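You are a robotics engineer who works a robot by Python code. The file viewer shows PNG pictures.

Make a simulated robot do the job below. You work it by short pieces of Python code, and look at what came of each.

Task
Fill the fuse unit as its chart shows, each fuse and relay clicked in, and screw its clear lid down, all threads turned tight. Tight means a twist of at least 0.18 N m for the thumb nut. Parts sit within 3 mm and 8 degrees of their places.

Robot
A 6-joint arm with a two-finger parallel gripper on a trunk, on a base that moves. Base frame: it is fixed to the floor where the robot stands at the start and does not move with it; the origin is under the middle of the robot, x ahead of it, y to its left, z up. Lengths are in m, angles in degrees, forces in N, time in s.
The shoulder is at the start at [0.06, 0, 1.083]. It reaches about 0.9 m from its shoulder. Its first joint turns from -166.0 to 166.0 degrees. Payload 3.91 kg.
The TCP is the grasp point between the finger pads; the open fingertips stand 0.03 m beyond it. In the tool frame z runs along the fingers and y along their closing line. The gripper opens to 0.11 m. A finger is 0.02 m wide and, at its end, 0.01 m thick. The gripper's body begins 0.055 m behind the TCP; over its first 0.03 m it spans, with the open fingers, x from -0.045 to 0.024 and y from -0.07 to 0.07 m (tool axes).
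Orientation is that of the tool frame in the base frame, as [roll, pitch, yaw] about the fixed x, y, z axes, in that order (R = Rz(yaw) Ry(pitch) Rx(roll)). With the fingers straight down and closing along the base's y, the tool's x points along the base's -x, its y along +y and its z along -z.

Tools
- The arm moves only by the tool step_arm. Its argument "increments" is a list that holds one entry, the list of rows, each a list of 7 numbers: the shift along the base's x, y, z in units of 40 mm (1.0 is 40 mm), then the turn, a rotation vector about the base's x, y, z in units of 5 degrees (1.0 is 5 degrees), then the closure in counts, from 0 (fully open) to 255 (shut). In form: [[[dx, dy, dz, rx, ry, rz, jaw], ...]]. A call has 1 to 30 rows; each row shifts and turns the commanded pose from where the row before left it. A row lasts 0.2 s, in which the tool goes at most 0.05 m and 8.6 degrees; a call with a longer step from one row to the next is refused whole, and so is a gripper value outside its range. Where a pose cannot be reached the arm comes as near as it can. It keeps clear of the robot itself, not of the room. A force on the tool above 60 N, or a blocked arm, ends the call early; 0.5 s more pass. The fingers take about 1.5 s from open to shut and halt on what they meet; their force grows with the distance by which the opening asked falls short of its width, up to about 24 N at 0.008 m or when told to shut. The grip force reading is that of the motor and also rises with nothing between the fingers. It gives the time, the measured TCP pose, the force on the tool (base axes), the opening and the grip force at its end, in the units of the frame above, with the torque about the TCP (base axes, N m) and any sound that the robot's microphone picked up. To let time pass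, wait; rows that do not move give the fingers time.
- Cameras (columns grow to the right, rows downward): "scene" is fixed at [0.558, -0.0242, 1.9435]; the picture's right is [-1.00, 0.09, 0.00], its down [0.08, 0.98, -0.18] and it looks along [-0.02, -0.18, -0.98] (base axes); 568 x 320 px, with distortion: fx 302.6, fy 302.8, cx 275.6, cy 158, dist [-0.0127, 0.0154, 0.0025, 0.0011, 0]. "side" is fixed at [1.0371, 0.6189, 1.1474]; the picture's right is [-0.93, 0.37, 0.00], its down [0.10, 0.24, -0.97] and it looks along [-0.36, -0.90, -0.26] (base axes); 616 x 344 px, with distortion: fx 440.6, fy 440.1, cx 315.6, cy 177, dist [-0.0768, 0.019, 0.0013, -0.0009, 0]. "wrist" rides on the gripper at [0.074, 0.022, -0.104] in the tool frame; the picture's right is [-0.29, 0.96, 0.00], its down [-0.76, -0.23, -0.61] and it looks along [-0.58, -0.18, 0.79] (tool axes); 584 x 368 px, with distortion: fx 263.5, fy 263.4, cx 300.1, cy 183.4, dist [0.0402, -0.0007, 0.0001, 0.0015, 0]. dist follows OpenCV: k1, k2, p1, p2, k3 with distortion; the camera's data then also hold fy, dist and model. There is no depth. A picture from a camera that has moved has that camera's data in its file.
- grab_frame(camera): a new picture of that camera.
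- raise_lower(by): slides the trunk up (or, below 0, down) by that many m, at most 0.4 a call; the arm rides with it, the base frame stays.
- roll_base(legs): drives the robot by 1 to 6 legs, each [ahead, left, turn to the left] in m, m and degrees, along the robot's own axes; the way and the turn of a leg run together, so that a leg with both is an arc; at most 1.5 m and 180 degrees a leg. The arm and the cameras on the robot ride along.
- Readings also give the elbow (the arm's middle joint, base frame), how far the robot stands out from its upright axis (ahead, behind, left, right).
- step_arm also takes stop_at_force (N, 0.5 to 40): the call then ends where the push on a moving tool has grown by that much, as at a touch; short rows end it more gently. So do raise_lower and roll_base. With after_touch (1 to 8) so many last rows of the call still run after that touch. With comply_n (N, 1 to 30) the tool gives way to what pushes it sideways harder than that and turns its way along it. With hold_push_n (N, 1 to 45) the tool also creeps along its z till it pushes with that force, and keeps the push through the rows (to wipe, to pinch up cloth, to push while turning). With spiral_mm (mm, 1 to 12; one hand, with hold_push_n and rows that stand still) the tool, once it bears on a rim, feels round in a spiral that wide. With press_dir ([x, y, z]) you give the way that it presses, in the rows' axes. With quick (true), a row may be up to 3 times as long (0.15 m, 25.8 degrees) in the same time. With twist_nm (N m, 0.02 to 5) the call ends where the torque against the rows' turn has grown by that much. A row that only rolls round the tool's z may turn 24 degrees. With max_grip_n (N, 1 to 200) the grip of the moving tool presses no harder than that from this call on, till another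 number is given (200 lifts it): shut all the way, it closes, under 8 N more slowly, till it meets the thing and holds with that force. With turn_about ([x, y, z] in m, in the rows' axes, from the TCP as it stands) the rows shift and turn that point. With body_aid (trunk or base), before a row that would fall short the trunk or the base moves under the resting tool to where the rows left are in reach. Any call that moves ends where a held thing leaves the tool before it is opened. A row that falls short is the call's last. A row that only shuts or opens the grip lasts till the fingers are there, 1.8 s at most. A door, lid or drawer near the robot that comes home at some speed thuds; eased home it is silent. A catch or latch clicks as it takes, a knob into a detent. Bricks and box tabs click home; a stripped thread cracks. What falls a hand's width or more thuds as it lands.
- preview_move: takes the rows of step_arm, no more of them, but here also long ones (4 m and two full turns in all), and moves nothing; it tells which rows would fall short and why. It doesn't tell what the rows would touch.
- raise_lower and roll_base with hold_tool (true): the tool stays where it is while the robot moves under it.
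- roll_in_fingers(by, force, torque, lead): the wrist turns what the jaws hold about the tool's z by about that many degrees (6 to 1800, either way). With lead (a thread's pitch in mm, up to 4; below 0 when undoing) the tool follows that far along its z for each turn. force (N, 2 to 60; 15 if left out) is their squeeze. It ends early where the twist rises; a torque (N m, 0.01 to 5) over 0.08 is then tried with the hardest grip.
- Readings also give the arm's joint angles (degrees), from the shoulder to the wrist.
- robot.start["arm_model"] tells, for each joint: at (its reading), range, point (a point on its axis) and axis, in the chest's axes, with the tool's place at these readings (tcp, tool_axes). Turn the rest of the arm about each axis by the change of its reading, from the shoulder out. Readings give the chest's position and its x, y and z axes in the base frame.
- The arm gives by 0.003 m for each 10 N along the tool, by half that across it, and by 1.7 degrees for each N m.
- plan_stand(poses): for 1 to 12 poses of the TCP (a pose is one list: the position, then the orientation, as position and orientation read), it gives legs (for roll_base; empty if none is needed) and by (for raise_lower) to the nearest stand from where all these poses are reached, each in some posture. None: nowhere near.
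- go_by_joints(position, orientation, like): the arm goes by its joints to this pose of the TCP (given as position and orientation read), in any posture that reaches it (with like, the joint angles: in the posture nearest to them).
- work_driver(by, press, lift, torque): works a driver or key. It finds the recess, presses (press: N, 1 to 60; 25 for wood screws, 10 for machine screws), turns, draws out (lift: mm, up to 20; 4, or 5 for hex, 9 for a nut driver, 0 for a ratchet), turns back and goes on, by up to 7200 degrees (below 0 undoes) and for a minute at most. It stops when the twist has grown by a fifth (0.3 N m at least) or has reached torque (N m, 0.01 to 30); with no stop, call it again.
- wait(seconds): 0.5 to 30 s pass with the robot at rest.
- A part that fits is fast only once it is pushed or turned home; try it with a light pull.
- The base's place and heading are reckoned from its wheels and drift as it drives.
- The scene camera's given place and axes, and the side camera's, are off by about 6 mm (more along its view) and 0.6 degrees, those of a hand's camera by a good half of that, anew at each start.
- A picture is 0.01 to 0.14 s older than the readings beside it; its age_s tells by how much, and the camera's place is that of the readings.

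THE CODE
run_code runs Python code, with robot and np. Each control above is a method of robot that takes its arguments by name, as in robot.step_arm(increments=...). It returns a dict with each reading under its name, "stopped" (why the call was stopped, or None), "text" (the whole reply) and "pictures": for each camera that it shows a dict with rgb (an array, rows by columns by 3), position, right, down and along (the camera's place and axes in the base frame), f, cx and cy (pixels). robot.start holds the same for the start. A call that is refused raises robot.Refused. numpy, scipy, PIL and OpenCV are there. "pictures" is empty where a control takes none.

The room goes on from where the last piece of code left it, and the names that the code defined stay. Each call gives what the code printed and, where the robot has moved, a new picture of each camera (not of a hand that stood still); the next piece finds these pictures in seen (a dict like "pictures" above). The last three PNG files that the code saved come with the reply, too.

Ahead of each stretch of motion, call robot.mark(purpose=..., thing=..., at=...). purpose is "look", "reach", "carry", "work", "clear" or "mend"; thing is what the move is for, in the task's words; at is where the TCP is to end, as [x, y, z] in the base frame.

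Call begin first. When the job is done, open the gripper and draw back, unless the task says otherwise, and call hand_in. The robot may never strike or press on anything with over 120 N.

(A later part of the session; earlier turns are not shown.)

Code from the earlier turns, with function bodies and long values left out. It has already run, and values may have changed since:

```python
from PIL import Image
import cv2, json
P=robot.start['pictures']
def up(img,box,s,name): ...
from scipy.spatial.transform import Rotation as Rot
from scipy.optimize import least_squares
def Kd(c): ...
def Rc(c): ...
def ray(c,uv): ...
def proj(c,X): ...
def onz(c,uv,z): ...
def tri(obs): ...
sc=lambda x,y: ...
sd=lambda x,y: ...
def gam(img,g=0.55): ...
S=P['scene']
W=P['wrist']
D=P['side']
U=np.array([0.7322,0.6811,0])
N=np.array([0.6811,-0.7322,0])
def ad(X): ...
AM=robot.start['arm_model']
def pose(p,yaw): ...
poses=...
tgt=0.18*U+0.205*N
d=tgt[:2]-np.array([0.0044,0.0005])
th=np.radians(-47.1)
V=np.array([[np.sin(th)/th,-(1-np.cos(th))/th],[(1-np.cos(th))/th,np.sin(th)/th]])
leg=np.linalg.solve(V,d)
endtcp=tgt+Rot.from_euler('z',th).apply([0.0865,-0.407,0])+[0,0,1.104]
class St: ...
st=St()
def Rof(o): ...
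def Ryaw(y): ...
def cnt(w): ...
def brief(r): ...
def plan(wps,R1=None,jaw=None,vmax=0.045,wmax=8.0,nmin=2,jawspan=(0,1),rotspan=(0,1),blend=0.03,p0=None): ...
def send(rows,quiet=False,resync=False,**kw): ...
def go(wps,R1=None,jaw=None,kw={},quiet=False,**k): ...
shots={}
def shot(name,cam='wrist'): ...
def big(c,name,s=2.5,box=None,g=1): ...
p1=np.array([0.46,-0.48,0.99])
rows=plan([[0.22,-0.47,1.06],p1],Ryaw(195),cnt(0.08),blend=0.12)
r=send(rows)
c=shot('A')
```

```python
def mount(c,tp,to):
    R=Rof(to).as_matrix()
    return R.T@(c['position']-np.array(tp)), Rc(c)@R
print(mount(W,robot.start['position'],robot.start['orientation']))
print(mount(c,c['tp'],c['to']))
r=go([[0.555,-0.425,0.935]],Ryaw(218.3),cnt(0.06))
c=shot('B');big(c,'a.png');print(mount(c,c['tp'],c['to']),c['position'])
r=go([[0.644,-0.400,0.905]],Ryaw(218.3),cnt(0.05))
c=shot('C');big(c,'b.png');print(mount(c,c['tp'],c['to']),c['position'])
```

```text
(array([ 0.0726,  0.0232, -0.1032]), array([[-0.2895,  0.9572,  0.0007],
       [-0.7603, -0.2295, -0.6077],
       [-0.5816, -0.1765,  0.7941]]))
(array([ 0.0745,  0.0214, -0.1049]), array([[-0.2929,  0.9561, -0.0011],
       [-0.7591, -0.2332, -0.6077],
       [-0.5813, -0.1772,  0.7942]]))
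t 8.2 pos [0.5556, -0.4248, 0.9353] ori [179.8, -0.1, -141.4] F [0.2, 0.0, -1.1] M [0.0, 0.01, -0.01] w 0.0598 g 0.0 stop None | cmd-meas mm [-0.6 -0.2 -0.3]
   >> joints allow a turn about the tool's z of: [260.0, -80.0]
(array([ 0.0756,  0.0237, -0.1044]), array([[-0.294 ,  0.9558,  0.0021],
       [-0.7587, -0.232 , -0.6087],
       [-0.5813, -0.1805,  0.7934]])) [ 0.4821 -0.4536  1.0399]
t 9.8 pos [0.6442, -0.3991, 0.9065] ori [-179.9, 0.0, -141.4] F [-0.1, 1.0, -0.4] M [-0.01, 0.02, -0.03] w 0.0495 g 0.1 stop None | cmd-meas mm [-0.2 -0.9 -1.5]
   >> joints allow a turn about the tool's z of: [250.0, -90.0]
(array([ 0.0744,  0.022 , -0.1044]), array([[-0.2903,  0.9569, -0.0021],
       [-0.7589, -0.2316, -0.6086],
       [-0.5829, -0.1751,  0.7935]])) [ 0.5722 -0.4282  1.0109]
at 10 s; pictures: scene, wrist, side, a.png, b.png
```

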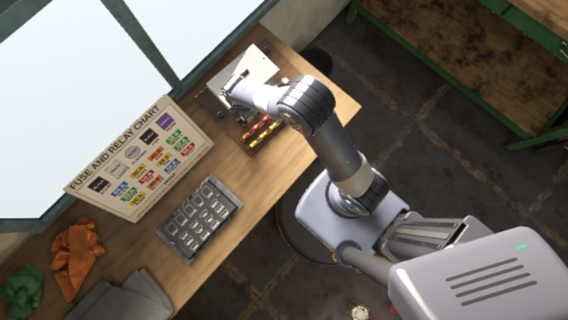

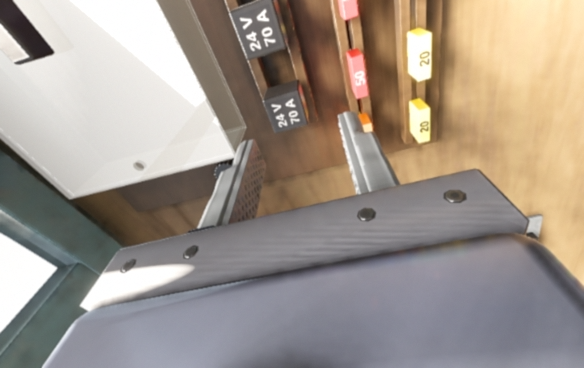

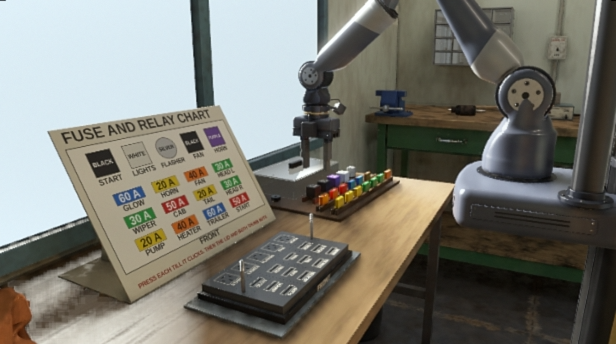

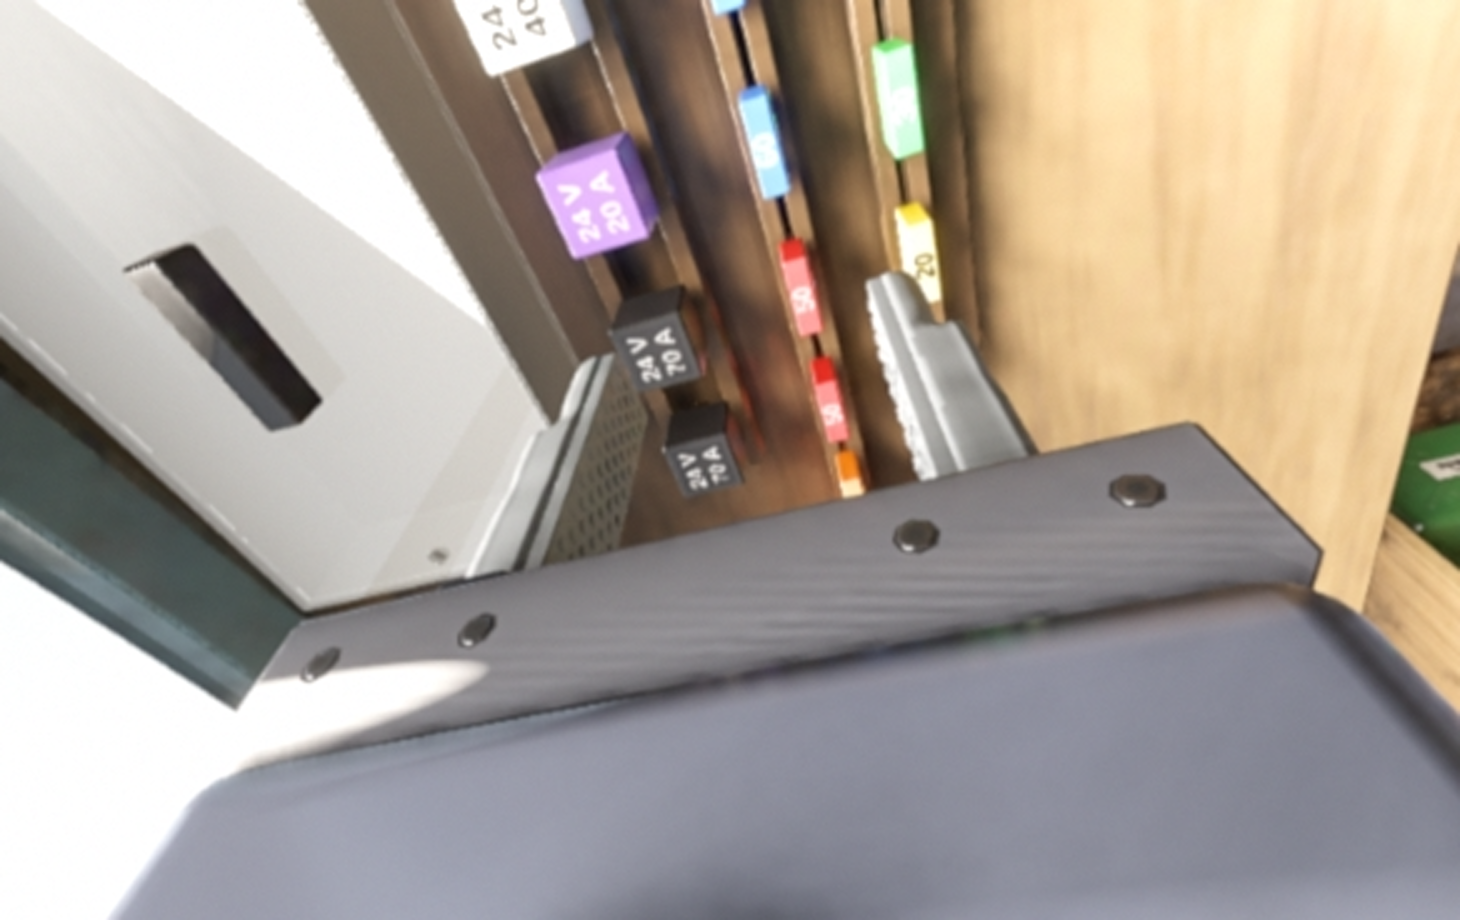

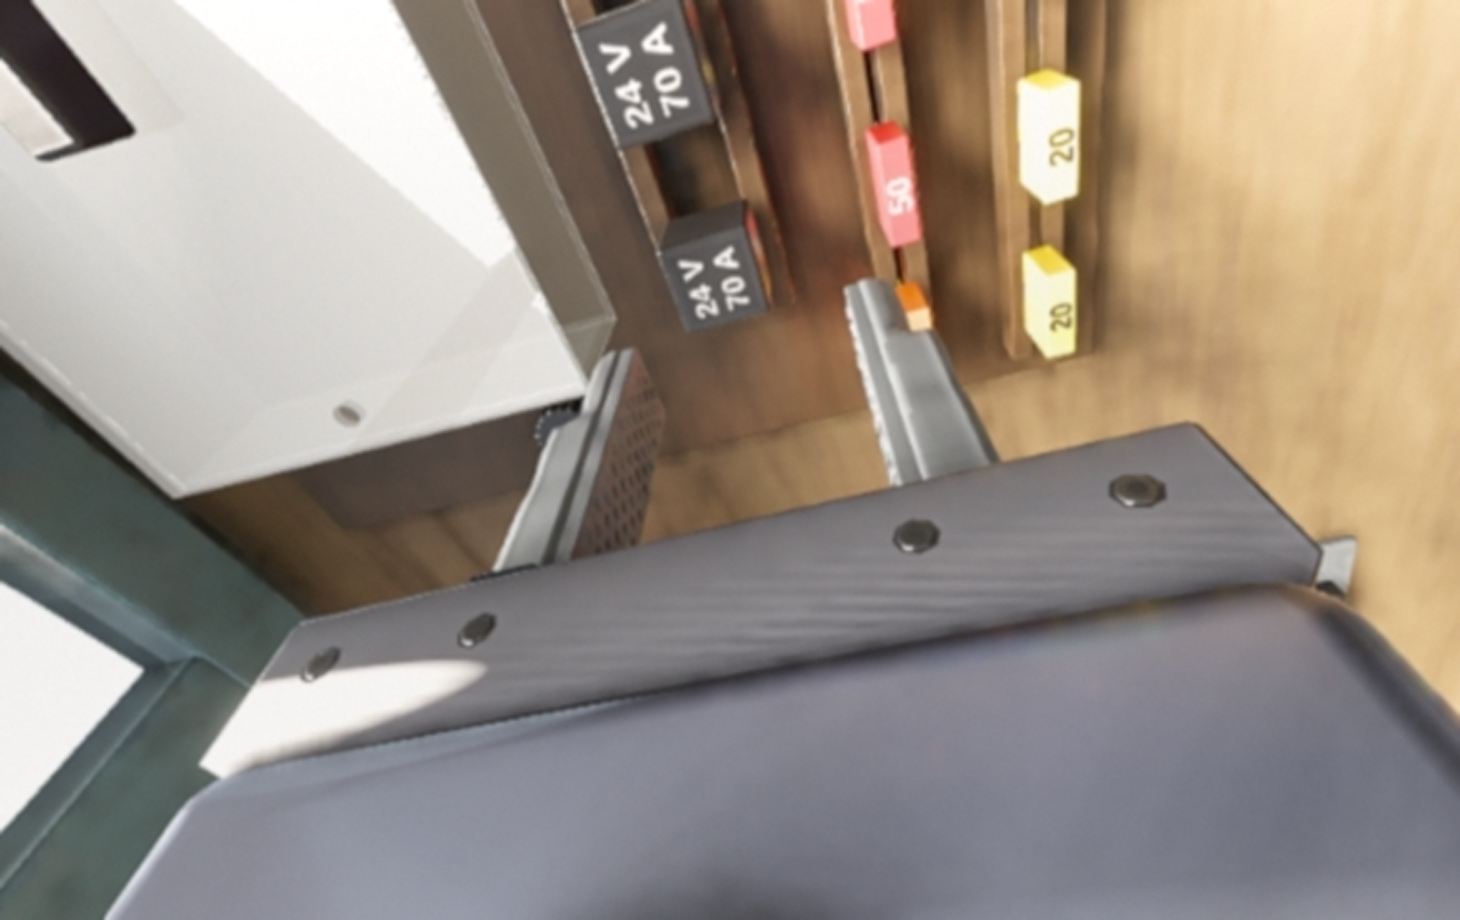

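```python
from PIL import ImageDraw
def zoom(c,box,s,name,g=1,pts=None,lines=None,step=10,ret=False):
    img=c['rgb'] if isinstance(c,dict) else c
    if g!=1: img=gam(img,g)
    x0,y0,x1,y1=[int(v) for v in box]
    x0=max(x0,0);y0=max(y0,0);x1=min(x1,img.shape[1]);y1=min(y1,img.shape[0])
    im=Image.fromarray(cv2.resize(img[y0:y1,x0:x1],None,fx=s,fy=s,interpolation=cv2.INTER_CUBIC))
    dr=ImageDraw.Draw(im)
    f=lambda p:((p[0]-x0+.5)*s-.5,(p[1]-y0+.5)*s-.5)
    for x in range((x0+step-1)//step*step,x1,step):
        X=f((x,0))[0];dr.line([(X,0),(X,8)],fill=(0,255,255));dr.text((X+2,8),str(x),fill=(0,255,255))
    for y in range((y0+step-1)//step*step,y1,step):
        Y=f((0,y))[1];dr.line([(0,Y),(8,Y)],fill=(0,255,255));dr.text((10,Y-5),str(y),fill=(0,255,255))
    if lines is not None:
        for L in lines: dr.line([f(p) for p in L],fill=(255,0,255),width=1)
    if pts is not None:
        for p in pts:
            X,Y=f(p);dr.line([(X-4,Y),(X+4,Y)],fill=(255,0,0));dr.line([(X,Y-4),(X,Y+4)],fill=(255,0,0))
    if ret: return im
    im.save(name)
zoom(shots['A'],(210,0,400,210),6,'a.png')
zoom(shots['B'],(200,0,400,210),6,'b.png')
zoom(shots['C'],(220,0,450,190),6,'c.png')
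for l in st.log: print(l['position'],l['joint angles'],l['chest position'],l['elbow'],l['trunk travel left (down, up)'],l['robot x, y, heading'])
```

```text
[0.4593, -0.4814, 0.9929] [22.5, 32.7, 0.0, 90.2, 0.0, 57.2, -84.8] [0.2668, -0.0294, 1.0823] [0.3663, -0.2327, 1.4062] [-0.523, 0.067] [0.2673, -0.0284, -47.2]
[0.5556, -0.4248, 0.9353] [7.7, 38.1, 0.0, 93.8, -0.2, 48.1, -93.3] [0.267, -0.0293, 1.0823] [0.4225, -0.236, 1.389] [-0.523, 0.067] [0.2673, -0.0284, -47.2]
[0.6442, -0.3991, 0.9065] [-2.9, 45.6, 0.0, 86.5, 0.1, 47.7, -82.9] [0.2673, -0.0292, 1.0823] [0.4779, -0.2397, 1.3578] [-0.523, 0.067] [0.2673, -0.0284, -47.2]
at 10 s; pictures: a.png, b.png, c.png
```

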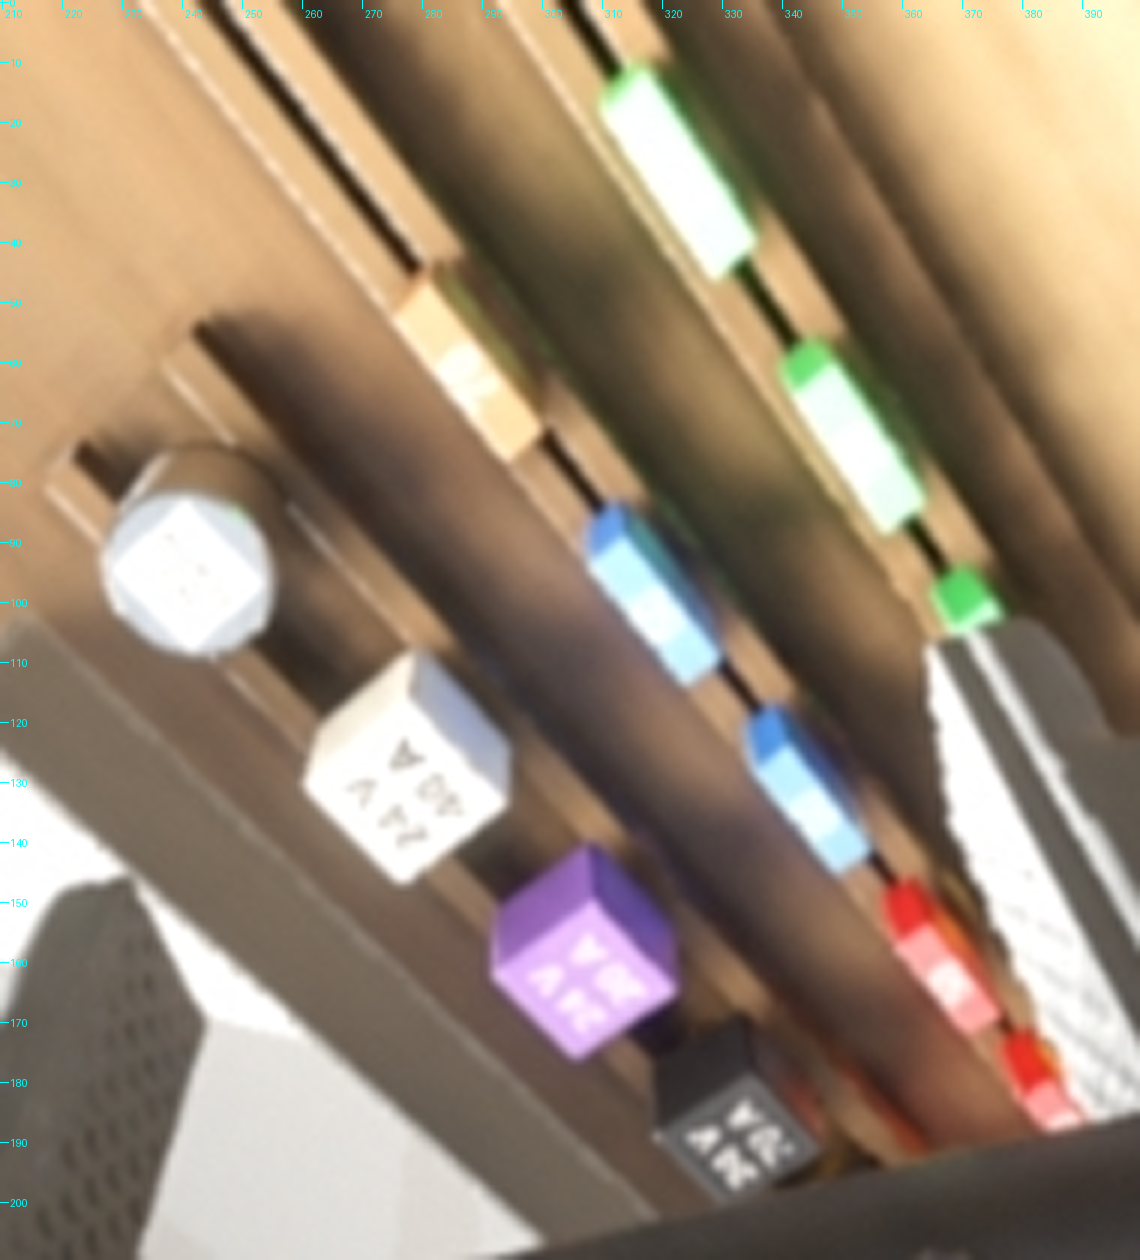

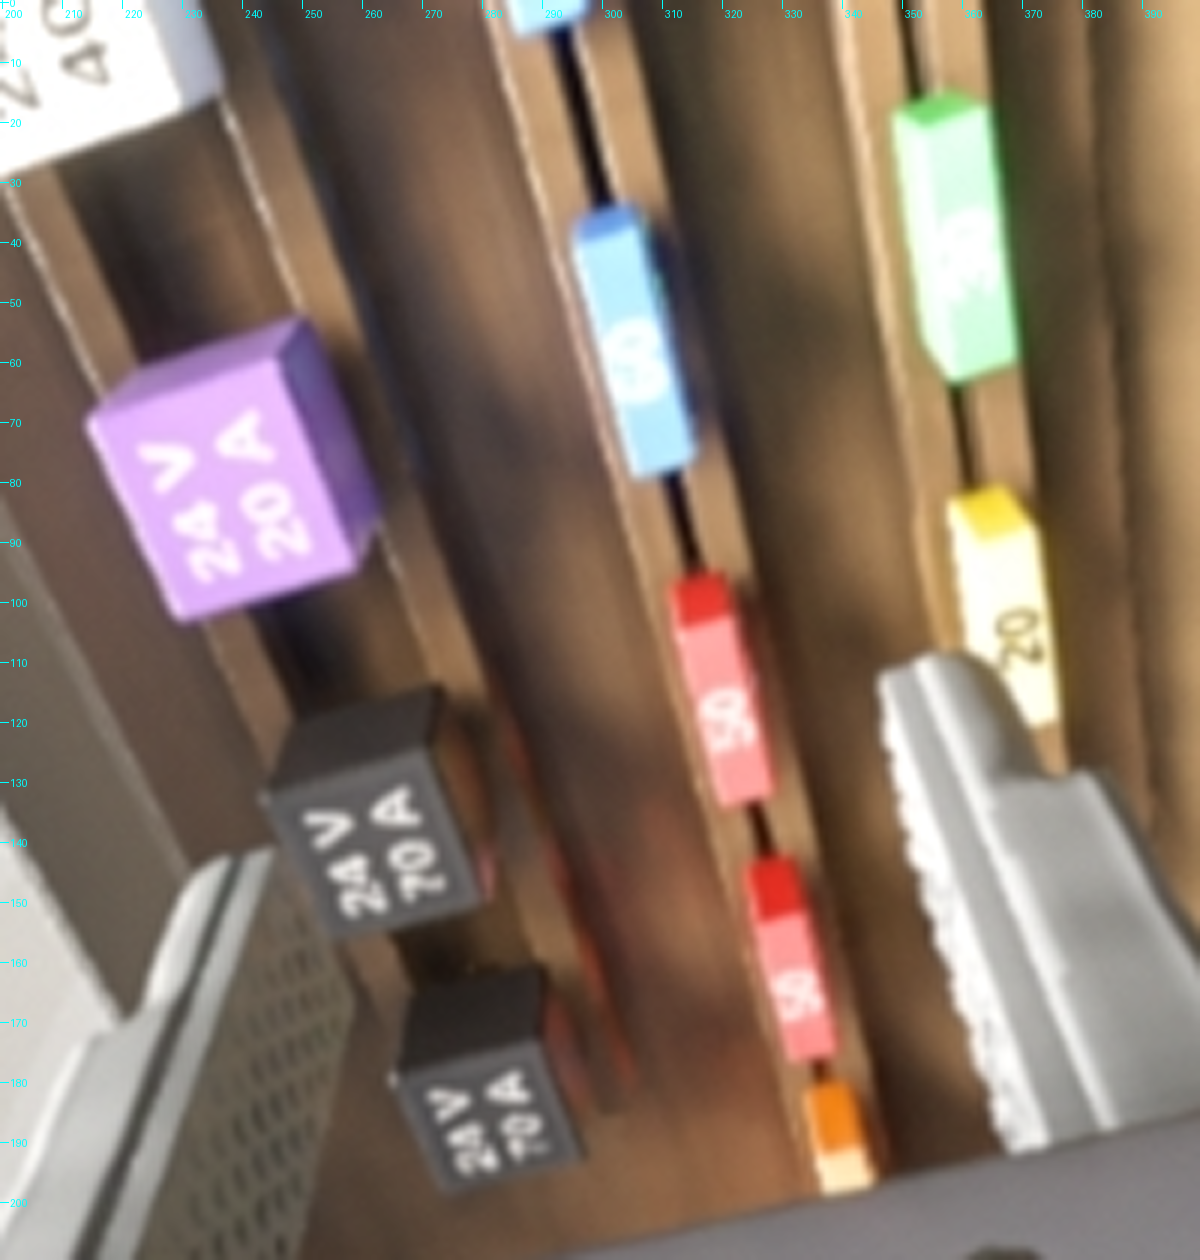

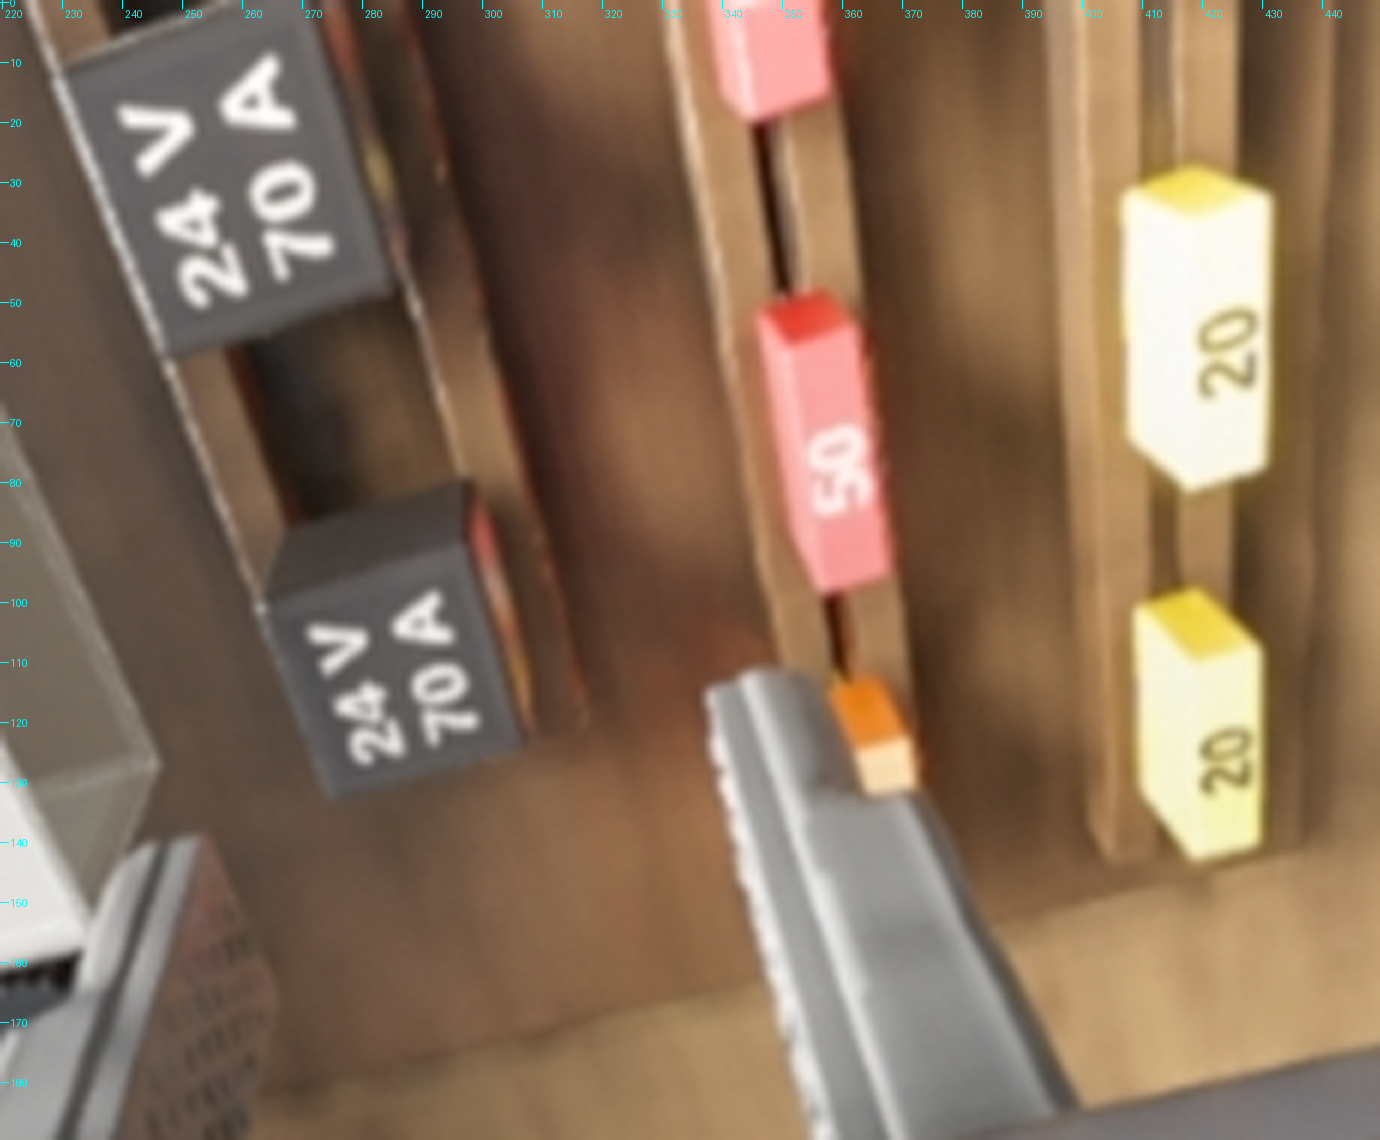

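```python
def fk(q,l):
    T=np.array(AM['tcp'],float);R=np.array(AM['tool_axes'],float).T
    for i in reversed(range(7)):
        ax=np.array(AM['axis'][i],float)
        if np.linalg.norm(ax)<.5: continue
        Rr=Rot.from_rotvec(ax/np.linalg.norm(ax)*np.radians(q[i]-AM['at'][i])).as_matrix();p=np.array(AM['point'][i])
        T=Rr@(T-p)+p;R=Rr@R
    h=Rot.from_euler('z',-47.2,degrees=True).as_matrix()
    return h@T+[0.2671,-0.0293,1.0823],h@R
for l,k in zip(st.log,'ABC'):
    T,R=fk(l['joint angles'],l);c=shots[k]
    print(T,l['position'],R.T@(c['position']-T),Rot.from_matrix(Rc(c)@R).as_euler('xyz',degrees=True))
def Z(o,s=6): return lambda x,y:np.array([o[0]+(x+.5)/s-.5,o[1]+(y+.5)/s-.5])
za,zb,zc=Z((210,0)),Z((200,0)),Z((220,0))
man={'A':(za,{'white':dict(RB=(303,779),LB=(402,885),LF=(508,797)),
'purple':dict(RB=(493,967),RF=(593,900),LF=(679,985),LB=(578,1062)),
'black2':dict(RB=(657,1136),RF=(748,1073),LF=(826,1147)),
'blue2':dict(RB=(587,557),RF=(620,535),LF=(722,660),LB=(686,687)),
'blue1':dict(RB=(748,767),RF=(780,750),LF=(871,853),LB=(839,874)),
'red2':dict(RB=(893,937),RF=(923,919),LF=(1000,1016),LB=(970,1034)),
'brown':dict(RB=(394,313),RF=(431,280),LF=(545,432),LB=(507,463))}),
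'B':(zb,{'purple':dict(RB=(88,424),RF=(277,357),LF=(357,566),LB=(181,624)),
'black2':dict(RB=(264,795),RF=(420,748),LF=(480,897),LB=(328,940)),
'black1':dict(RB=(392,1078),RF=(537,1040),LF=(584,1156),LB=(443,1194)),
'blue1':dict(RB=(575,243),RF=(636,224),LF=(697,461),LB=(637,480)),
'red2':dict(RB=(676,627),RF=(729,613),LF=(773,795),LB=(723,808)),
'red1':dict(RB=(757,922),RF=(805,910),LF=(836,1054),LB=(790,1064)),
'green1':dict(RB=(912,135),RF=(982,110),LF=(1017,360),LB=(952,382)),
'yel3':dict(RB=(975,541),RF=(1034,524),LF=(1058,719))}),
'C':(zc,{'black2':dict(RB=(54,77),LF=(391,290),LB=(164,361)),
'black1':dict(RB=(261,605),RF=(463,546),LF=(524,743),LB=(329,800)),
'red1':dict(RB=(786,346),RF=(857,322),LF=(891,573),LB=(822,594)),
'red2':dict(LB=(750,123),LF=(830,96)),
'yel2':dict(RB=(1193,217),RF=(1271,194),LF=(1267,466),LB=(1190,491)),
'yel1':dict(RB=(1197,662),RF=(1262,645),LF=(1259,843),LB=(1196,861))})}
O={}
for k,(z,d) in man.items():
    for n,cs in d.items():
        for cn,p in cs.items(): O.setdefault((n,cn),[]).append((shots[k],z(*p)))
for k,o in O.items():
    if len(o)>1: print(k,*tri(o))
# fingertips in the tool frame with nominal mount
M0p=np.array([0.0743,0.0222,-0.1042])
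M0R=Rot.from_matrix([mount(shots[k],shots[k]['tp'],shots[k]['to'])[1] for k in 'ABC']+[Rc(W)@Rof([180,0,180]).as_matrix()]).mean().as_matrix()
ct=dict(W);ct.update(position=M0p,right=M0R[0],down=M0R[1],along=M0R[2])
for z,w,ps in ((za,.0796,[(131,879),(207,1022),(927,648)]),(zb,.0598,[(275,849),(355,1000),(879,680)]),(zc,.0495,[(203,834),(277,1005),(706,691)])):
    print(w/2,[onz(ct,z(*p),0.03) for p in ps])
```

```text
[ 0.4598 -0.483   0.9922] [0.4593, -0.4814, 0.9929] [ 0.0748  0.0228 -0.1055] [ -12.4509   35.6248 -110.8743]
[ 0.5556 -0.4262  0.9356] [0.5556, -0.4248, 0.9353] [ 0.0749  0.0244 -0.104 ] [ -12.6139   35.634  -111.1263]
[ 0.644  -0.4006  0.9059] [0.6442, -0.3991, 0.9065] [ 0.0732  0.0229 -0.1051] [ -12.3142   35.5989 -110.8388]
('purple', 'RB') [ 0.5594 -0.4958  0.8183] [array([-0.1,  0.1]), array([ 0.2, -0. ])]
('purple', 'RF') [ 0.5411 -0.4746  0.8231] [array([ 0.1, -0.1]), array([-0.2,  0. ])]
('purple', 'LF') [ 0.5626 -0.4575  0.8224] [array([-0.3,  0.1]), array([ 0.5, -0. ])]
('purple', 'LB') [ 0.5774 -0.4782  0.8277] [array([ 0.2, -0.1]), array([-0.3,  0. ])]
('black2', 'RB') [ 0.603  -0.4615  0.8208] [array([-0.3, -0.4]), array([-0.3,  1.1]), array([ 0.9, -0.7])]
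('black2', 'RF') [ 0.5842 -0.442   0.8242] [array([-0.,  0.]), array([0., 0.])]
('black2', 'LF') [ 0.6084 -0.4241  0.8195] [array([-1. , -0.4]), array([0.7, 1.3]), array([ 0.6, -0.7])]
('blue1', 'RB') [ 0.5166 -0.4441  0.8166] [array([ 0.4, -0.1]), array([-0.5, -0.1])]
('blue1', 'RF') [ 0.5115 -0.4384  0.8203] [array([ 0.7, -0.1]), array([-1. , -0.2])]
('blue1', 'LF') [ 0.5334 -0.4201  0.8215] [array([ 0.1, -0. ]), array([-0.2, -0. ])]
('blue1', 'LB') [ 0.5389 -0.426   0.8198] [array([-0.2,  0. ]), array([0.3, 0. ])]
('red2', 'RB') [ 0.5572 -0.4123  0.8145] [array([-0.1,  0. ]), array([0.2, 0. ])]
('red2', 'RF') [ 0.552  -0.4067  0.8161] [array([ 0.2, -0. ]), array([-0.2, -0.1])]
('red2', 'LF') [ 0.5761 -0.3881  0.8164] [array([-0.2, -0.3]), array([0. , 0.7]), array([ 0.2, -0.4])]
('red2', 'LB') [ 0.5811 -0.3942  0.8158] [array([-0.6, -0.2]), array([0.1, 0.7]), array([ 0.8, -0.2])]
('black2', 'LB') [ 0.6258 -0.4456  0.8166] [array([-0.1,  0. ]), array([0.1, 0. ])]
('black1', 'RB') [ 0.6479 -0.4276  0.818 ] [array([ 0.1, -0. ]), array([-0.1, -0. ])]
('black1', 'RF') [ 0.6326 -0.4066  0.8158] [array([-0.1, -0. ]), array([0.2, 0. ])]
('black1', 'LF') [ 0.6533 -0.3899  0.8165] [array([-0.1, -0. ]), array([0.2, 0. ])]
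('black1', 'LB') [ 0.6694 -0.4114  0.8188] [array([-0.1, -0. ]), array([0.1, 0. ])]
('red1', 'RB') [ 0.5991 -0.3799  0.8121] [array([-0.1, -0. ]), array([0.1, 0. ])]
('red1', 'RF') [ 0.5939 -0.3736  0.8125] [array([-0.1, -0. ]), array([0.2, 0. ])]
('red1', 'LF') [ 0.6165 -0.3566  0.8155] [array([0.2, 0.1]), array([-0.3, -0.1])]
('red1', 'LB') [ 0.6222 -0.3627  0.8142] [array([0.1, 0. ]), array([-0.2, -0. ])]
0.0398 [array([ 0.0135, -0.0378,  0.03  ]), array([-0.004 , -0.0378,  0.03  ]), array([0.014 , 0.0388, 0.03  ])]
0.0299 [array([ 0.0141, -0.0287,  0.03  ]), array([-0.0041, -0.0281,  0.03  ]), array([0.0139, 0.0293, 0.03  ])]
0.02475 [array([ 0.0143, -0.0238,  0.03  ]), array([-0.0059, -0.0242,  0.03  ]), array([0.0143, 0.0246, 0.03  ])]
at 10 s; pictures: none, as the robot has not moved
```

```python
from scipy.ndimage import map_coordinates, gaussian_filter
KW,DW=Kd(W)
def pcam(Y):
    x=Y[...,0]/Y[...,2];y=Y[...,1]/Y[...,2];r2=x*x+y*y
    k1,k2,p1,p2,_=DW;f=1+k1*r2+k2*r2*r2
    return np.stack([KW[0,0]*(x*f+2*p1*x*y+p2*(r2+2*x*x))+KW[0,2],KW[1,1]*(y*f+p1*(r2+2*y*y)+2*p2*x*y)+KW[1,2]],-1)
def toolpose(c):
    R1=Rc(c).T@M0R; R2=Rof(c['to']).as_matrix()
    R=Rot.from_matrix([R1,R2]).mean().as_matrix()
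    p1=c['position']-R@M0p
    return (p1+c['tp'])/2,R
def mnt(m): return M0p+m[:3],Rot.from_rotvec(m[3:6]).as_matrix()@M0R
def ptool(m,X):
    p,R=mnt(m);return pcam((np.array(X)-p)@R.T)
def pworld(m,tp,X):
    p,R=tp;return ptool(m,(np.array(X)-p)@R)
def pert(tp,e): return tp[0]+e[:3],Rot.from_rotvec(e[3:6]).as_matrix()@tp[1]
zoom(W,(170,80,450,230),5,'a.png',g=0.8)
names=['black1','black2','purple','white','silver']
mid=['orange1','red1','red2','blue1','blue2','brown'];front=['yel1','yel2','yel3','green1','green2','green3','orange2']
sg={'RB':(-1,1),'RF':(-1,-1),'LF':(1,-1),'LB':(1,1)}
def frame(a): return np.array([np.cos(a),np.sin(a),0]),np.array([np.sin(a),-np.cos(a),0])
def traypos(t,n):
    u,v=frame(t['ang']);o=np.array([t['x'],t['y'],0])
    if n in names: return o-u*t['rp']*names.index(n)+[0,0,t['rz']]
    if n in mid: return o+u*(t['ma']-t['fp']*mid.index(n))+v*t['md']+[0,0,t['fz']]
    return o+u*(t['fa']-t['fp']*front.index(n))+v*t['fd']+[0,0,t['fz']]
t0=dict(x=.651,y=-.408,ang=np.radians(38),rp=.055,rz=.822,ma=.03,md=-.06,fa=.03,fd=-.1,fp=.052,fz=.818,rw=.028,fl=.029,fw=.009)
tk=list(t0)
tips=[(.0796,za,[(131,879),(207,1022),(927,648)]),(.0598,zb,[(275,849),(355,1000),(879,680)]),(.0495,zc,[(203,834),(277,1005),(706,691)])]
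def res(x):
    m=x[:6];t=dict(zip(tk,x[6:6+len(tk)]));e=x[6+len(tk):-2].reshape(3,6);hx,dy=x[-2:]
    u,v=frame(t['ang']);out=[]
    for i,(k,(z,d)) in enumerate(man.items()):
        tp=pert(toolpose(shots[k]),e[i])
        for n,cs in d.items():
            a,b=(t['rw'],t['rw']) if n in names else (t['fl'],t['fw'])
            for cn,p in cs.items():
                out+=list((pworld(m,tp,traypos(t,n)+u*a/2*sg[cn][0]+v*b/2*sg[cn][1])-z(*p))/0.4)
    for w,z,ps in tips:
        for X,p in zip([(hx,-w/2-dy,.03),(-hx,-w/2-dy,.03),(hx,w/2+dy,.03)],ps): out+=list((ptool(m,X)-z(*p))/0.7)
    out+=list(m[:3]/.003)+list(m[3:]/np.radians(.35))+list((e[:,:3]/.0005).ravel())+list((e[:,3:]/np.radians(.1)).ravel())+[(hx-.0095)/.001,dy/.0005]
    return np.array(out)
x0=np.r_[np.zeros(6),[t0[k] for k in tk],np.zeros(18),.0095,0]
s=least_squares(res,x0,x_scale=0.001,loss='soft_l1')
sd_=np.sqrt(np.diag(np.linalg.inv(s.jac.T@s.jac)))
print(np.sqrt(np.mean(s.fun**2)),s.x[:3]*1e3,np.degrees(s.x[3:6]),sd_[:3]*1e3,np.degrees(sd_[3:6]))
T=dict(zip(tk,s.x[6:6+len(tk)]));print({k:(round(v,4),round(q,4)) for (k,v),q in zip(T.items(),sd_[6:])},np.degrees(T['ang']))
print(s.x[6+len(tk):-2].reshape(3,6)*1e3,s.x[-2:]);m=s.x[:6]
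print(np.round(s.fun,1))
```

```text
1.0768757517434824 [-3.0701  0.5903 -5.866 ] [-0.3751  0.1534  0.0361] [1.0865 0.8115 1.8159] [0.2466 0.2149 0.2218]
{'x': (np.float64(0.6511), np.float64(0.0012)), 'y': (np.float64(-0.4079), np.float64(0.0007)), 'ang': (np.float64(0.6595), np.float64(0.0033)), 'rp': (np.float64(0.0554), np.float64(0.0003)), 'rz': (np.float64(0.8239), np.float64(0.0024)), 'ma': (np.float64(0.0424), np.float64(0.0004)), 'md': (np.float64(-0.0579), np.float64(0.0004)), 'fa': (np.float64(0.0426), np.float64(0.0004)), 'fd': (np.float64(-0.1013), np.float64(0.0006)), 'fp': (np.float64(0.0512), np.float64(0.0002)), 'fz': (np.float64(0.8202), np.float64(0.0023)), 'rw': (np.float64(0.027), np.float64(0.0002)), 'fl': (np.float64(0.0294), np.float64(0.0002)), 'fw': (np.float64(0.0081), np.float64(0.0001))} 37.785866649632446
[[ 0.0676  0.0482  0.0568 -0.1189  0.3073  0.1023]
 [ 0.0377 -0.1112  0.5119 -0.078   0.7169 -0.4984]
 [-0.107   0.0609 -0.7391 -0.074  -0.4472  0.2917]] [0.0095 0.0002]
[ 0.9  2.  -0.6 -2.2 -2.   1.8  0.   2.4  0.6  0.2 -1.9  1.  -1.6 -3.2 -1.4 -0.9  1.8 -0.4 -2.  -0.1  0.4  2.4  1.7 -0.8 -0.2 -0.7  0.  -0.7  2.1
  0.7  3.3 -2.6  0.1 -1.3 -0.9 -0.5  0.7  3.   2.3  1.5  0.2 -0.7 -1.1  0.  -1.   1.1 -1.  -0.   0.1 -0.3  0.8  0.2  0.1 -0.3  0.2  2.1 -0.5 -0.3
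 -1.  -2.4 -1.5 -0.1  2.6  0.3  1.9  1.3 -0.   0.2 -0.6 -0.9  0.6  0.  -0.   0.9  0.1 -1.6 -0.6  0.6 -0.3 -0.2 -1.7  0.3 -0.5 -0.3 -0.1  1.   0.4
  0.4  0.4 -0.7  0.1 -0.5 -1.   0.3 -0.9  0.3  0.8 -0.9  1.  -0.6  2.3 -2.7  1.3 -2.1 -1.   1.3  0.3  0.2  0.3  1.2  0.   1.2 -0.3 -0.   0.7  1.
  0.7 -1.2 -0.4  0.3 -2.2  0.2  1.5 -1.   0.7  1.4  0.3 -0.4 -0.4 -0.8  0.  -0.3 -0.7  1.   0.6 -0.   0.7 -0.  -0.3  0.  -1.1 -0.1 -0.  -1.4 -0.9
  1.6  0.8 -0.1 -1.3 -0.  -0.1 -0.4  0.1  1.1  0.3 -0.2 -0.9 -0.9 -0.1  0.9  0.2 -0.2  0.8  0.1 -0.6  0.8  0.1 -0.4  0.8  0.5  0.2 -3.2 -0.4  0.8
 -1.   0.2 -2.  -1.1  0.4  0.1  0.1  0.1  0.1  0.1 -0.2  1.  -0.2  0.1 -1.5 -0.1  0.2  0.1 -0.   0.4 -0.3 -0.  -0.3  0.2  0.   0.3]
at 10 s; pictures: a.png
```

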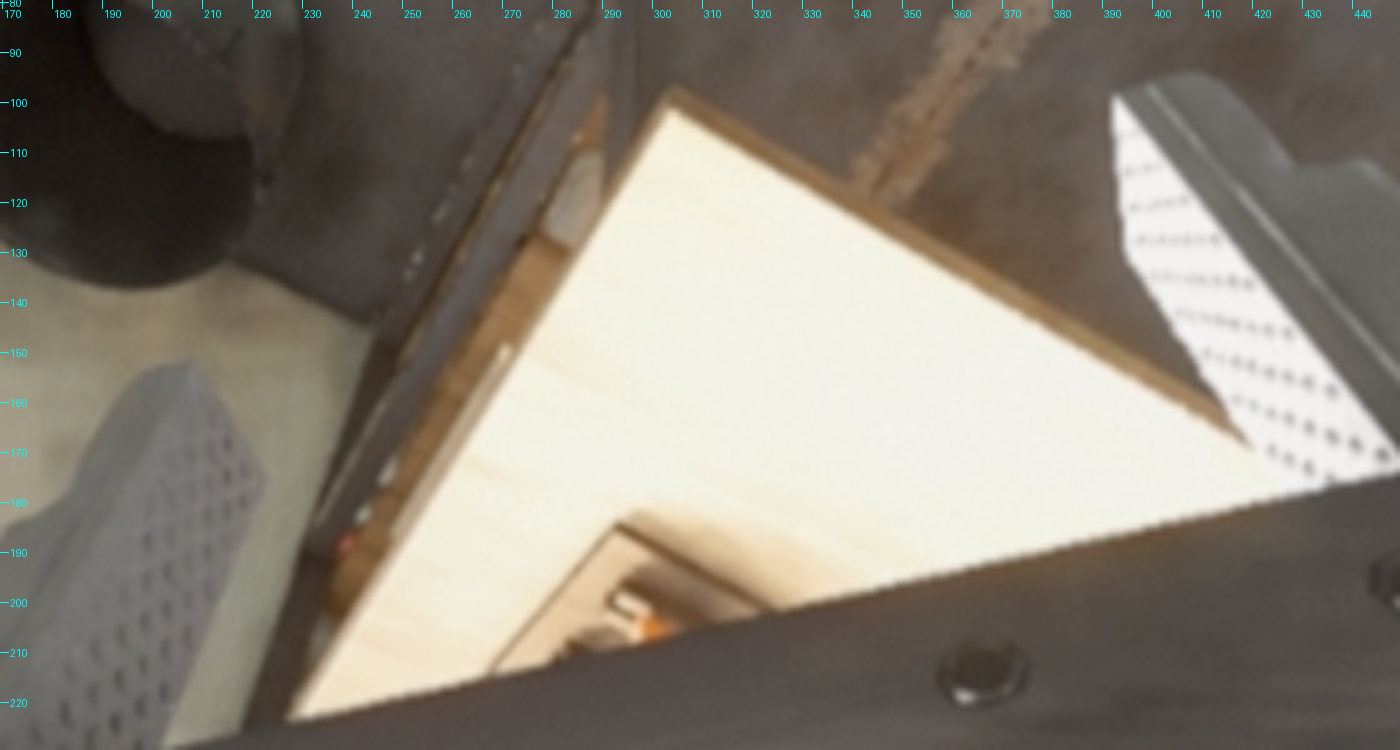

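```python
BODY=np.array([(80,305),(120,248),(190,231),(476,168),(530,220),(526,236),(560,258),(584,285),(584,368),(40,368)],np.int32)
def boxcorn(cn,u,v,w,a,b,h):   # cn = top centre, w = up
    return np.array([cn+u*a/2*i+v*b/2*j-w*h*k for k in (0,1) for (i,j) in ((-1,-1),(1,-1),(1,1),(-1,1))])
FACES=[(0,1,2,3),(4,5,6,7),(0,1,5,4),(1,2,6,5),(2,3,7,6),(3,0,4,7)]
def visedges(C,cam,inner=True):
    cen=C.mean(0);E={}
    for f in FACES:
        fc=C[list(f)].mean(0);nrm=fc-cen;d=cam-fc
        if nrm@d/np.linalg.norm(nrm)/np.linalg.norm(d)>0:
            for i in range(4): e=tuple(sorted((f[i],f[(i+1)%4])));E[e]=E.get(e,0)+1
    return [e for e,k in E.items() if inner or k==1]
def handmask(m,w,grow=2):
    M=np.zeros((368,584),np.uint8);cv2.fillPoly(M,[BODY],1)
    for sgn in (-1,1):
        for (th,z0,z1,hx) in ((.011,.03,-.05,.0105),(.019,.012,-.05,.012)):
            X=np.array([(x,sgn*(w/2+y),z) for x in(-hx,hx) for y in (0,th) for z in (z0,z1)])
            cv2.fillConvexPoly(M,cv2.convexHull(np.round(ptool(m,X)).astype(np.int32)),1)
    return cv2.dilate(M,np.ones((2*grow+1,2*grow+1),np.uint8))
def prep(c):
    if 'fl' not in c: c['fl']=gaussian_filter(c['rgb'].astype(float),(0.4,0.4,0))
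    return c['fl']
def findedge(img,p,nv,rng=2.5,thr=5):
    ts=np.arange(-rng-1,rng+1.01,0.25);tv=np.array([-nv[1],nv[0]])
    pr=0
    for o in (-.7,0,.7):
        q=p+tv*o+ts[:,None]*nv
        pr=pr+np.stack([map_coordinates(img[...,k],[q[:,1],q[:,0]],order=1,mode='nearest') for k in range(3)],1)/3
    g=np.linalg.norm(pr[4:]-pr[:-4],axis=1)/np.sqrt(3);tt=ts[2:-2]
    g=gaussian_filter(g,1.2)
    i=np.argmax(g*np.exp(-.5*(tt/(rng*.9))**2))
    while 0<i<len(g)-1 and max(g[i-1],g[i+1])>g[i]: i+=1 if g[i+1]>g[i-1] else -1
    if i<2 or i>len(g)-3 or g[i]<thr: return None
    dd=(g[i-1]-g[i+1])/(2*(g[i-1]-2*g[i]+g[i+1])+1e-9)
    return p+nv*(tt[i]+dd*.25),g[i]
def measure(img,pa,pb,pf,mask,rng=2.5,thr=5,sp=2.0,end=2.0):
    # pf(t)-> pixel at fraction t
    L=np.linalg.norm(pb-pa);out=[]
    if L<2*end+1: return out
    for t in np.linspace(end/L,1-end/L,max(2,int((L-2*end)/sp))):
        p=pf(t);tv=pf(t+.01)-p;tv/=np.linalg.norm(tv);nv=np.array([tv[1],-tv[0]])
        if not(3<p[0]<img.shape[1]-4 and 3<p[1]<img.shape[0]-4) or mask[int(round(p[1])),int(round(p[0]))]: continue
        e=findedge(img,p,nv,rng,thr)
        if e: out.append((t,e[0],nv,e[1]))
    return out
allp=['black1','black2','purple','white']+mid+front
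T.update(rh=.025,fh=.02);tk=list(T)
ident=lambda x,y:np.array([x,y],float)
tipobs=[(w,X,z(*p)) for w,z,ps in tips+[(.11,ident,[(207.7,151.3),(222.8,175.3),(391.8,98.2),(394.5,131)])] for X,p in zip([(1,-1),(-1,-1),(1,1),(-1,1)],ps)]
SH='ABC'
def unpack(x):
    m=x[:6];t=dict(zip(tk,x[6:6+len(tk)]));i=6+len(tk);e=x[i:i+6*len(SH)].reshape(-1,6);i+=6*len(SH)
    return m,t,e,x[i:i+3],x[i+3:].reshape(-1,3)
def corners(t,n,o):
    u,v=frame(t['ang']);a,b,h=(t['rw'],t['rw'],t['rh']) if n in names else (t['fl'],t['fw'],t['fh'])
    u2,v2=frame(t['ang']+o[2])
    return boxcorn(traypos(t,n)+u*o[0]+v*o[1],u2,v2,np.array([0,0,1.]),a,b,h)
x=np.r_[m,[T[k] for k in tk],np.zeros(18),.0095,0,0,np.zeros(3*len(allp))]
for it in range(4):
    m,t,e,h,off=unpack(x);obs=[]
    for i,k in enumerate(SH):
        c=shots[k];tp=pert(toolpose(c),e[i]);cam=tp[0]+tp[1]@mnt(m)[0];mask=handmask(m,c['w'])
        for j,n in enumerate(allp):
            C=corners(t,n,off[j])
            for (a,b) in visedges(C,cam):
                pf=lambda s_:pworld(m,tp,C[a]+(C[b]-C[a])*s_)
                for (s_,q,nv,g) in measure(prep(c),pf(0),pf(1),pf,mask,rng=2.0 if it<2 else 1.5,thr=8): obs.append((i,j,a,b,s_,*q,*nv))
    obs=np.array(obs);I=obs[:,:4].astype(int)
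    def res(x):
        m,t,e,h,off=unpack(x)
        CC=np.array([corners(t,n,off[j]) for j,n in enumerate(allp)])
        X=CC[I[:,1],I[:,2]]*(1-obs[:,4:5])+CC[I[:,1],I[:,3]]*obs[:,4:5];o=np.zeros(len(X))
        for i,k in enumerate(SH):
            q=I[:,0]==i;o[q]=((pworld(m,pert(TP[i],e[i]),X[q])-obs[q,5:7])*obs[q,7:9]).sum(1)
        o=o/0.3;o=np.sign(o)*np.sqrt(np.log1p(o*o))*0.5
        tt=np.concatenate([(ptool(m,(X_[0]*h[0],X_[1]*(w/2+h[1]),.03+h[2]))-p)/.6 for w,X_,p in tipobs])
        return np.r_[o,tt,m[:3]/.003,m[3:]/np.radians(.35),(e[:,:3]/.0005).ravel(),(e[:,3:]/np.radians(.1)).ravel(),(h[0]-.0095)/.001,h[1]/.0005,h[2]/.001,(off[:,:2]/.0004).ravel(),off[:,2]/.01]
    TP=[toolpose(shots[k]) for k in SH]
    s=least_squares(res,x,x_scale=0.001,max_nfev=25);x=s.x
sd_=np.sqrt(np.diag(np.linalg.inv(s.jac.T@s.jac)))
m,T,e,h,off=unpack(x)
print(len(obs),np.sqrt(np.mean(s.fun**2)),m[:3]*1e3,np.degrees(m[3:6]),sd_[:3]*1e3,np.degrees(sd_[3:6]))
print({k:(float(round(v,4)),float(round(q,4))) for (k,v),q in zip(T.items(),sd_[6:])},np.degrees(T['ang']))
print(e*1e3,h);print(dict(zip(allp,np.round(off*1e3,1).tolist())));print(np.round(s.fun[len(obs):len(obs)+26],1))
for i,(k,box) in enumerate(zip(SH,[(210,0,400,210),(200,0,400,210),(220,0,450,190)])):
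    tp=pert(TP[i],e[i]);cam=tp[0]+tp[1]@mnt(m)[0];L=[]
    for j,n in enumerate(allp):
        C=corners(T,n,off[j]);L+=[pworld(m,tp,C[list(ed)]) for ed in visedges(C,cam)]
    zoom(shots[k],box,5,'abc'[i]+'.png',lines=L)
```

```text
1343 0.4266183066351542 [-2.4137  0.9641 -6.5011] [-0.3774  0.1679  0.0569] [0.5528 0.4418 1.2595] [0.1189 0.1372 0.1126]
{'x': (0.65, 0.0009), 'y': (-0.4081, 0.0006), 'ang': (0.6597, 0.0025), 'rp': (0.0553, 0.0003), 'rz': (0.826, 0.0016), 'ma': (0.0432, 0.0005), 'md': (-0.0575, 0.0004), 'fa': (0.0433, 0.0006), 'fd': (-0.1009, 0.0005), 'fp': (0.0513, 0.0002), 'fz': (0.8206, 0.0016), 'rw': (0.0279, 0.0001), 'fl': (0.0291, 0.0002), 'fw': (0.0089, 0.0001), 'rh': (0.0271, 0.0004), 'fh': (0.0214, 0.0004)} 37.79706275315774
[[-0.0294  0.0023 -0.2372 -0.5915 -0.2317  0.2259]
 [-0.0346 -0.0255  0.3722  0.1461  0.3199  1.0846]
 [ 0.0647  0.0225 -0.1349 -0.4802  0.6899 -1.2928]] [0.0097 0.0004 0.0007]
{'black1': [0.1, 0.0, -4.3], 'black2': [-0.1, 0.2, 3.6], 'purple': [-0.2, -0.0, 2.7], 'white': [0.1, -0.2, 2.0], 'orange1': [0.0, 0.1, 0.0], 'red1': [0.0, 0.1, -0.6], 'red2': [-0.1, 0.0, -2.4], 'blue1': [-0.0, -0.1, 0.7], 'blue2': [0.0, -0.1, 2.2], 'brown': [0.1, 0.0, 1.1], 'yel1': [0.1, 0.2, 2.5], 'yel2': [0.1, -0.0, 1.3], 'yel3': [-0.1, -0.1, 1.0], 'green1': [-0.1, -0.1, 1.8], 'green2': [0.0, -0.1, 0.7], 'green3': [0.0, -0.1, 1.2], 'orange2': [0.0, 0.3, 0.5]}
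[-1.2 -1.5  0.1  1.2 -0.6 -0.4  0.6 -0.2 -0.8  1.2 -0.4 -0.7  0.5  0.2  0.  -3.5 -0.9  0.6  0.7  0.4  0.1  1.5  0.8  1.4  1.1 -0.1]
at 10 s; pictures: a.png, b.png, c.png
```

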